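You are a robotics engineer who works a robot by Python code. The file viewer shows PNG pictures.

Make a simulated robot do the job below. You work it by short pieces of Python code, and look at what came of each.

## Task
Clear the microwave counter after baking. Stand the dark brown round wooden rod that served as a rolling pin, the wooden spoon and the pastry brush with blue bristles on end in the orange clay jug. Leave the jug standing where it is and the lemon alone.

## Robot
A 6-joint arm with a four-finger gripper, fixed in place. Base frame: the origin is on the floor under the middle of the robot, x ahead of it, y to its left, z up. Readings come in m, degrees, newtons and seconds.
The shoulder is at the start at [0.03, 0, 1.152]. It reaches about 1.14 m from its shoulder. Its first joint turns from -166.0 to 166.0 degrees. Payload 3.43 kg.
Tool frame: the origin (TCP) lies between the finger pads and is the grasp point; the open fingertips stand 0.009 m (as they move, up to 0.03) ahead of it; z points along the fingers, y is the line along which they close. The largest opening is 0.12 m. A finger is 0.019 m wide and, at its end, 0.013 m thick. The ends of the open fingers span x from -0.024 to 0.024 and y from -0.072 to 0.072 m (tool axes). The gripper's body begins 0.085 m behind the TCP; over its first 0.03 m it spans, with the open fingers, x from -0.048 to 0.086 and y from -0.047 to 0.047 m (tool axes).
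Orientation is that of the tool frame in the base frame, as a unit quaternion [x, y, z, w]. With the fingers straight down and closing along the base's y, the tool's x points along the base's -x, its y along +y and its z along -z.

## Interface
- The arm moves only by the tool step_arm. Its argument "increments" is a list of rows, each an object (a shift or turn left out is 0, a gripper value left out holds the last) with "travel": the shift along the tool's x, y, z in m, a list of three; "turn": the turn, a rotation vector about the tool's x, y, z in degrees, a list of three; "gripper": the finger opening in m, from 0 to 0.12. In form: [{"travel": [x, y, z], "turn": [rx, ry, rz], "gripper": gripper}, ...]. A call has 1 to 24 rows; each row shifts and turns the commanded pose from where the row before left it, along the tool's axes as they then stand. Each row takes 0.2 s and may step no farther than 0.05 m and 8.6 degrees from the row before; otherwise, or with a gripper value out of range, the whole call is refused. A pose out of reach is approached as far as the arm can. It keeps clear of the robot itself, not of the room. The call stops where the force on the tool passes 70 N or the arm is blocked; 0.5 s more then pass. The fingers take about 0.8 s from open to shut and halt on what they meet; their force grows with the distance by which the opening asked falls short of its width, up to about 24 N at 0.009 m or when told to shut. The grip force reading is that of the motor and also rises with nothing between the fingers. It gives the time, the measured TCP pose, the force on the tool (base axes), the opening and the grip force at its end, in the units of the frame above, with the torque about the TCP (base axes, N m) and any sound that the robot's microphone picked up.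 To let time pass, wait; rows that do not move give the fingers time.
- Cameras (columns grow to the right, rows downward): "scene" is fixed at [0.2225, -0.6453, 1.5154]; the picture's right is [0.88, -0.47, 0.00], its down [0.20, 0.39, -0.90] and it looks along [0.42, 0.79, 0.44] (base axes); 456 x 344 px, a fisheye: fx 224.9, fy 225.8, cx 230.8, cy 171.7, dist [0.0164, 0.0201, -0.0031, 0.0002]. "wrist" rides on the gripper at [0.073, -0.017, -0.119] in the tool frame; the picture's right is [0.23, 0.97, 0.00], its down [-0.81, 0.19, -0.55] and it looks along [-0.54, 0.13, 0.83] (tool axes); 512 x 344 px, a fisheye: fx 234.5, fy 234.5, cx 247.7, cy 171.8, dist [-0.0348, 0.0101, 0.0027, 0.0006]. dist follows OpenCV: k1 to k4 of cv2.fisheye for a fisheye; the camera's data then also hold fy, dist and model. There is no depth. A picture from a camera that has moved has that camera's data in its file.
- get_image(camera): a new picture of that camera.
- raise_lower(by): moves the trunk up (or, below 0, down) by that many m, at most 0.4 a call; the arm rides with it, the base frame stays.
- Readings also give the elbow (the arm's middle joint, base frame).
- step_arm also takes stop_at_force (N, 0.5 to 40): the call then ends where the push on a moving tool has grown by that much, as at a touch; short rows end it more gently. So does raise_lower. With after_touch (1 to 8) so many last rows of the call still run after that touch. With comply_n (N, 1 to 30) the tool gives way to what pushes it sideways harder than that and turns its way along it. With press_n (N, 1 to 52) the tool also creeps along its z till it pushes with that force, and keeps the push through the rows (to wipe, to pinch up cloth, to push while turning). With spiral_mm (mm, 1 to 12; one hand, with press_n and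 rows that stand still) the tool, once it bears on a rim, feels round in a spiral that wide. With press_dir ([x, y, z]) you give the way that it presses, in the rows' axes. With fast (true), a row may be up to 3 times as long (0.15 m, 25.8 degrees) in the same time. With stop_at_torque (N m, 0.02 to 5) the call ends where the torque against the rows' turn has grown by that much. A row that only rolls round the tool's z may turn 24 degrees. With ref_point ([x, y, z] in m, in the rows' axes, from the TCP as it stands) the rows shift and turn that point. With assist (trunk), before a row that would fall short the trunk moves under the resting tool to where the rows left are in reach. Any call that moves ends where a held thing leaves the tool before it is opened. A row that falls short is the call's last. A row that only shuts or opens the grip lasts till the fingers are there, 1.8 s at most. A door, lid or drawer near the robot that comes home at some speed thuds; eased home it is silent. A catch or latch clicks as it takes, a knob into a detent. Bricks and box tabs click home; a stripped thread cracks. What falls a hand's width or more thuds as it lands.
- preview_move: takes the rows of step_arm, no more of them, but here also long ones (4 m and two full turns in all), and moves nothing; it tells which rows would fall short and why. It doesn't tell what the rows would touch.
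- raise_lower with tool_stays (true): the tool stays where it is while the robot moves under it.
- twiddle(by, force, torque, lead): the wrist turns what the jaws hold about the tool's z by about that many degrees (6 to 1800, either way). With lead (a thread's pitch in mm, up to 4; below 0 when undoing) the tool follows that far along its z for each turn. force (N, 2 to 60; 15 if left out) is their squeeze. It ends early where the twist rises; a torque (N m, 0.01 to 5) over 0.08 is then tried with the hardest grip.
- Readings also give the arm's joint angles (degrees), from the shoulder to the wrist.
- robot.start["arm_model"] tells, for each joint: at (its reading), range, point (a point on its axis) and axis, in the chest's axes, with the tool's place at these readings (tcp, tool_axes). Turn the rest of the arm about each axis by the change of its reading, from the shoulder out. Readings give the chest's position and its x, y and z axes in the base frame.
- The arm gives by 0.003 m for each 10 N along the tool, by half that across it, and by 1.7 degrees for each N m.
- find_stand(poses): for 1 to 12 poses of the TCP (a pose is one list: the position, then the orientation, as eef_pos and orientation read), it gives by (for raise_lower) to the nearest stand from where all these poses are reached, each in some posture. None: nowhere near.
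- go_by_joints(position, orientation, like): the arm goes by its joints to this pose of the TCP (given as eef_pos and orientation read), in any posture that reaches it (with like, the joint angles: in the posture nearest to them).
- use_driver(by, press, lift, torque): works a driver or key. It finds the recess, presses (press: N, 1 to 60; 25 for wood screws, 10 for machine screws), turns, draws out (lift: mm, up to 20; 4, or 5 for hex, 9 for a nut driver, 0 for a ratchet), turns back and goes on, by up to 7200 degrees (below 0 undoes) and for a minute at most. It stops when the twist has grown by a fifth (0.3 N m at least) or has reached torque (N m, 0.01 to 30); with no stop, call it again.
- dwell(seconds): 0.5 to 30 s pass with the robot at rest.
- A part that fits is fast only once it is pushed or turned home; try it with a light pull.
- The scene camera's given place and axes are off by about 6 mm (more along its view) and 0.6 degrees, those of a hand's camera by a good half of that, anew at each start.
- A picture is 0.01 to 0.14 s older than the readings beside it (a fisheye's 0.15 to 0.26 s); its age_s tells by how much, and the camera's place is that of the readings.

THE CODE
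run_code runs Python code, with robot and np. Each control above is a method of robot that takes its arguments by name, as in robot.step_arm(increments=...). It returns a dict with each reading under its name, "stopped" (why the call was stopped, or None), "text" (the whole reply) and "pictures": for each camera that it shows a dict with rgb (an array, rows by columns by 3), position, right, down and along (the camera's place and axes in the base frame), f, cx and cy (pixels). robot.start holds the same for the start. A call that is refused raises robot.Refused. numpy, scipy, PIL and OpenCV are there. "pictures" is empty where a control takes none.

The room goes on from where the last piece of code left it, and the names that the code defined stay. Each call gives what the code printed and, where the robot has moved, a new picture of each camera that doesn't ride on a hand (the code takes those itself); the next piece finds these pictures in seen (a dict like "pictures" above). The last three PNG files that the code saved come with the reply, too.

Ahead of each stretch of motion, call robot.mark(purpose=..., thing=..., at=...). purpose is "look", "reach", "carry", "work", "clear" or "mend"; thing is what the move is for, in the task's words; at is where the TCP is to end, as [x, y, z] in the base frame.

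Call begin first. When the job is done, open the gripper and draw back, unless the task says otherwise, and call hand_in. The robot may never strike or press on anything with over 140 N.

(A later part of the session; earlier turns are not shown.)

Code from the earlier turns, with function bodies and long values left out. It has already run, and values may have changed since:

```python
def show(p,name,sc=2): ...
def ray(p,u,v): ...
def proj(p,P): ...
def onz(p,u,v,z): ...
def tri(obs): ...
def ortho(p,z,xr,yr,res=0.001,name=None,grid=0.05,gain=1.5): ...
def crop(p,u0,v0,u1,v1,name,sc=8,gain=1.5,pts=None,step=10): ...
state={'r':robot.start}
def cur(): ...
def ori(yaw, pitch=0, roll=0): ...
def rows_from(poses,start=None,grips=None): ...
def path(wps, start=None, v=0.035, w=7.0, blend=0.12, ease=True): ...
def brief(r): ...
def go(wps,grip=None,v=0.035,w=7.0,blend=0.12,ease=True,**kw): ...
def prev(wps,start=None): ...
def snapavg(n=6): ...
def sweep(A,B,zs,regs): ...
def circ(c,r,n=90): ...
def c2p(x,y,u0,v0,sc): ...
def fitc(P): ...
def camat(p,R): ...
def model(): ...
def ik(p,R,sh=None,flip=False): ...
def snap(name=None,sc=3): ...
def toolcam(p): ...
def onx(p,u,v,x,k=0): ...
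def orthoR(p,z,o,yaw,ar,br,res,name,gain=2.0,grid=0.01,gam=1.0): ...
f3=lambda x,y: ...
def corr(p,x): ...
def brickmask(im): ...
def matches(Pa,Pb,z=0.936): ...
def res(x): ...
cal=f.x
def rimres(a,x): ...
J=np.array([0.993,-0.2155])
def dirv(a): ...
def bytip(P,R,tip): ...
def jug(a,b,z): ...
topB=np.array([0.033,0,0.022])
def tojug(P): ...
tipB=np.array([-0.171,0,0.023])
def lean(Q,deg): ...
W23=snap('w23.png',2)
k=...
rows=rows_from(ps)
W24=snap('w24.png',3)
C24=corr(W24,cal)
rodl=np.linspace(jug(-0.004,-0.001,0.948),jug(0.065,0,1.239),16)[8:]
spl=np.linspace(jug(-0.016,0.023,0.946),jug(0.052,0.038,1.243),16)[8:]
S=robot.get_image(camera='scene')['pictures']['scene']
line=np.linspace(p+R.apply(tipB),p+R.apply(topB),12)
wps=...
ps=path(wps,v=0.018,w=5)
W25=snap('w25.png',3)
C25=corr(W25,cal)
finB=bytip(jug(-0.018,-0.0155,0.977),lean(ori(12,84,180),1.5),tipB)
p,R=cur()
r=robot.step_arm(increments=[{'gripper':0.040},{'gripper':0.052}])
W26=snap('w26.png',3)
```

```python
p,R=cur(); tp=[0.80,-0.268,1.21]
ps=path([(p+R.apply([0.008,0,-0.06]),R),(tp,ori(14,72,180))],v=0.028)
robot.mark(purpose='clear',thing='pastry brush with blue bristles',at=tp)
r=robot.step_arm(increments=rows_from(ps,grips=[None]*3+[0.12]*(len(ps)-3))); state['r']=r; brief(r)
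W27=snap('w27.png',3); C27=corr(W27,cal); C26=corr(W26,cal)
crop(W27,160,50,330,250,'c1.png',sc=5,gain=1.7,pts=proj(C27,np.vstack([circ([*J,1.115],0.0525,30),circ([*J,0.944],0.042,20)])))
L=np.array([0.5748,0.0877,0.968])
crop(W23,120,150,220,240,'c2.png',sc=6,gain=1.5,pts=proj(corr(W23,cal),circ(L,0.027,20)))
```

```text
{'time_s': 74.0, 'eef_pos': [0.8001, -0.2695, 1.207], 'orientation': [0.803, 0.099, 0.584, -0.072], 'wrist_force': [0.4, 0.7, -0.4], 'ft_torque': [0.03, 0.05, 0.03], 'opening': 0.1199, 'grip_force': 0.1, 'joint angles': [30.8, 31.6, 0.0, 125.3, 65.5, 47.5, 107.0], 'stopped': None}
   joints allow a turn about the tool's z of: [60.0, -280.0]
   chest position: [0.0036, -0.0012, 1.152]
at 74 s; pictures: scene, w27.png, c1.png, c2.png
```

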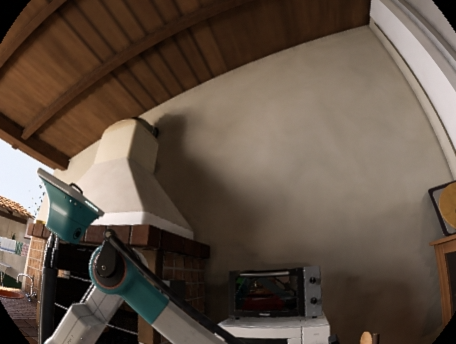

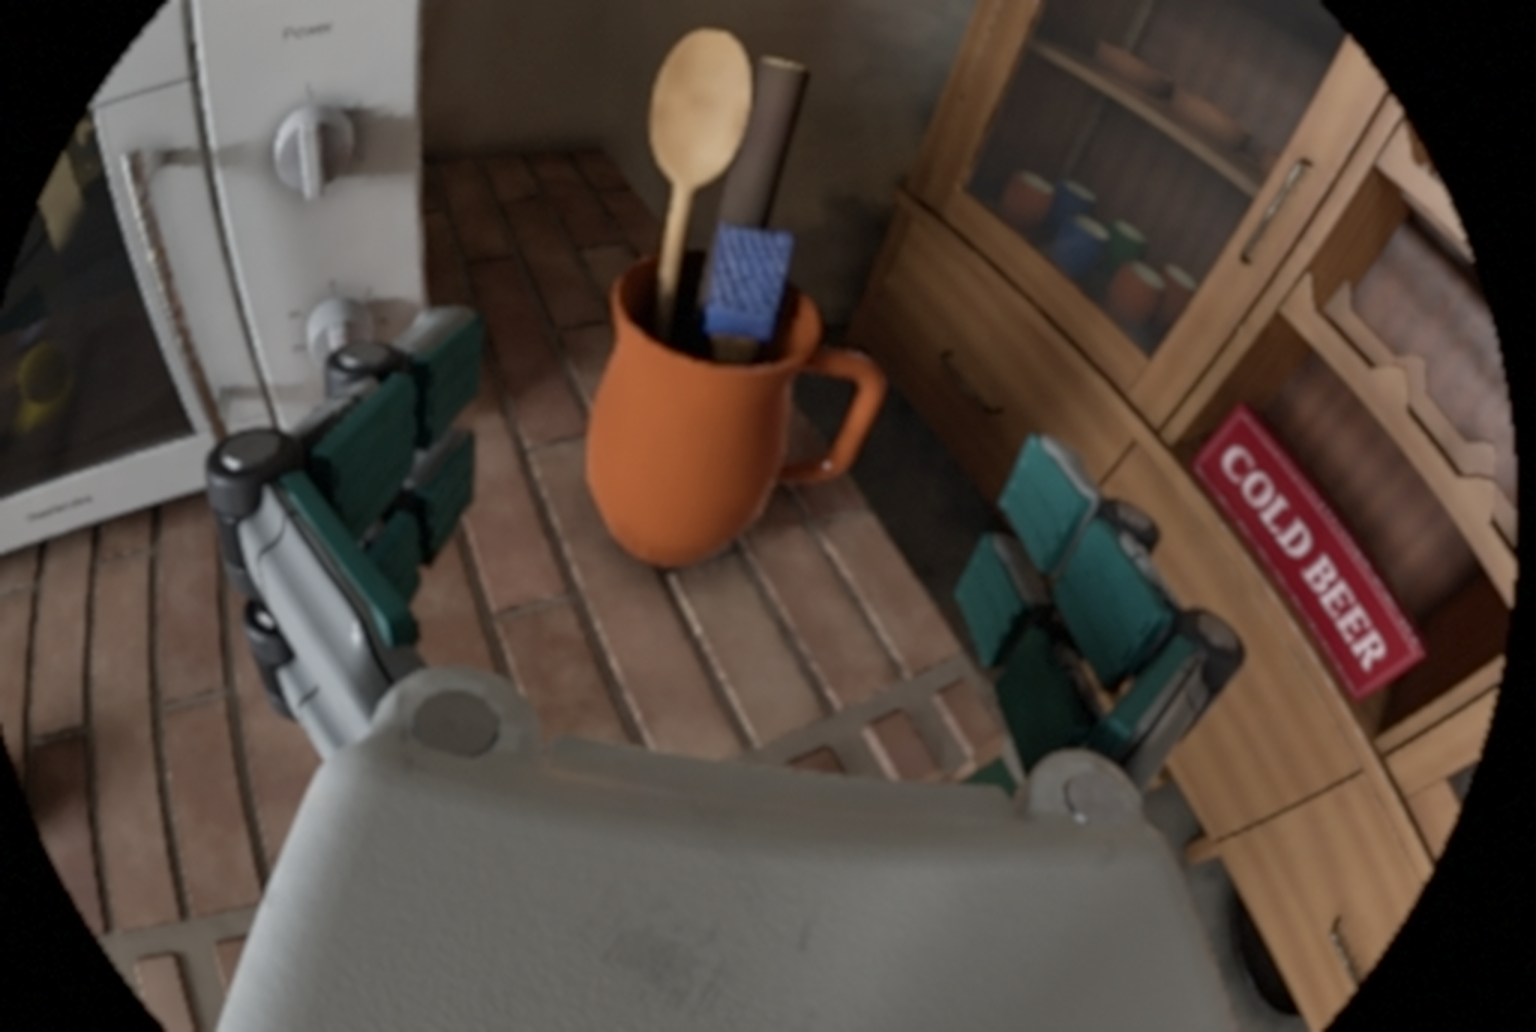

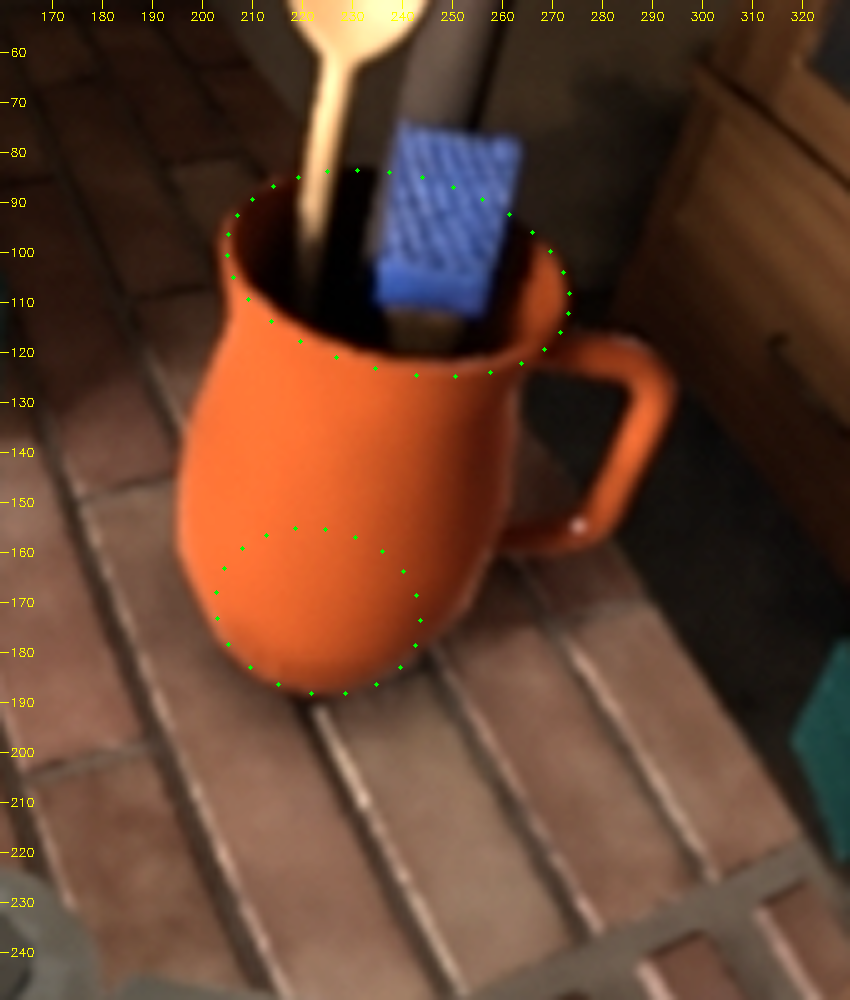

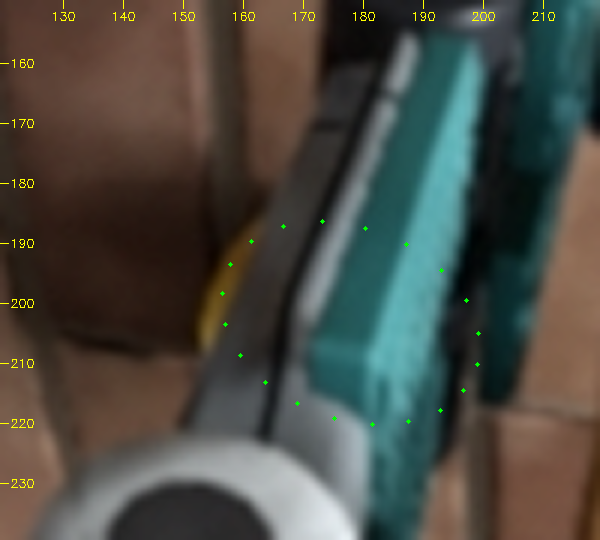

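```python
for nm,a,b in [('brush top L',(664,378),(719,227)),('brush top R',(797,392),(793,235)),('collar L',(635,570),(705,332)),('collar R',(752,583),(769,338)),('rod top',(781,60),(786,63)),('spoon top',(652,1),(712,28))]:
    X,e=tri([(C26,*f3(*a)),(C27,*f3(*b))]); print(nm,tojug(X),e)
# depth of the collar from its known width
for C,a,b in ((C26,(635,570),(752,583)),(C27,(705,332),(769,338))):
    da,db=ray(C,*f3(*a)),ray(C,*f3(*b)); dist=0.0335/np.linalg.norm(da-db); print(tojug(C['position']+dist*(da+db)/2))
```

```text
brush top L [0.0588 0.0108 1.1285] [array([-0.7,  0.2]), array([ 0.4, -0.1])]
brush top R [ 0.0356 -0.0273  1.1469] [array([-0.2,  0.4]), array([ 0.1, -0.2])]
collar L [0.0178 0.0053 1.0837] [array([0.6, 0.1]), array([-0.4, -0.1])]
collar R [ 0.0126 -0.0292  1.0937] [array([ 0.1, -0.1]), array([-0.1,  0. ])]
rod top [4.9300e-02 5.0000e-04 1.2338e+00] [array([1.3, 0.5]), array([-0.7, -0.2])]
spoon top [0.054  0.0377 1.2423] [array([-0.2,  0. ]), array([ 0.1, -0. ])]
[ 0.0047 -0.0106  1.0989]
[ 0.0043 -0.012   1.0968]
at 74 s; pictures: none, as the robot has not moved
```

Request:
hand_in()

```text
Handed in.
```

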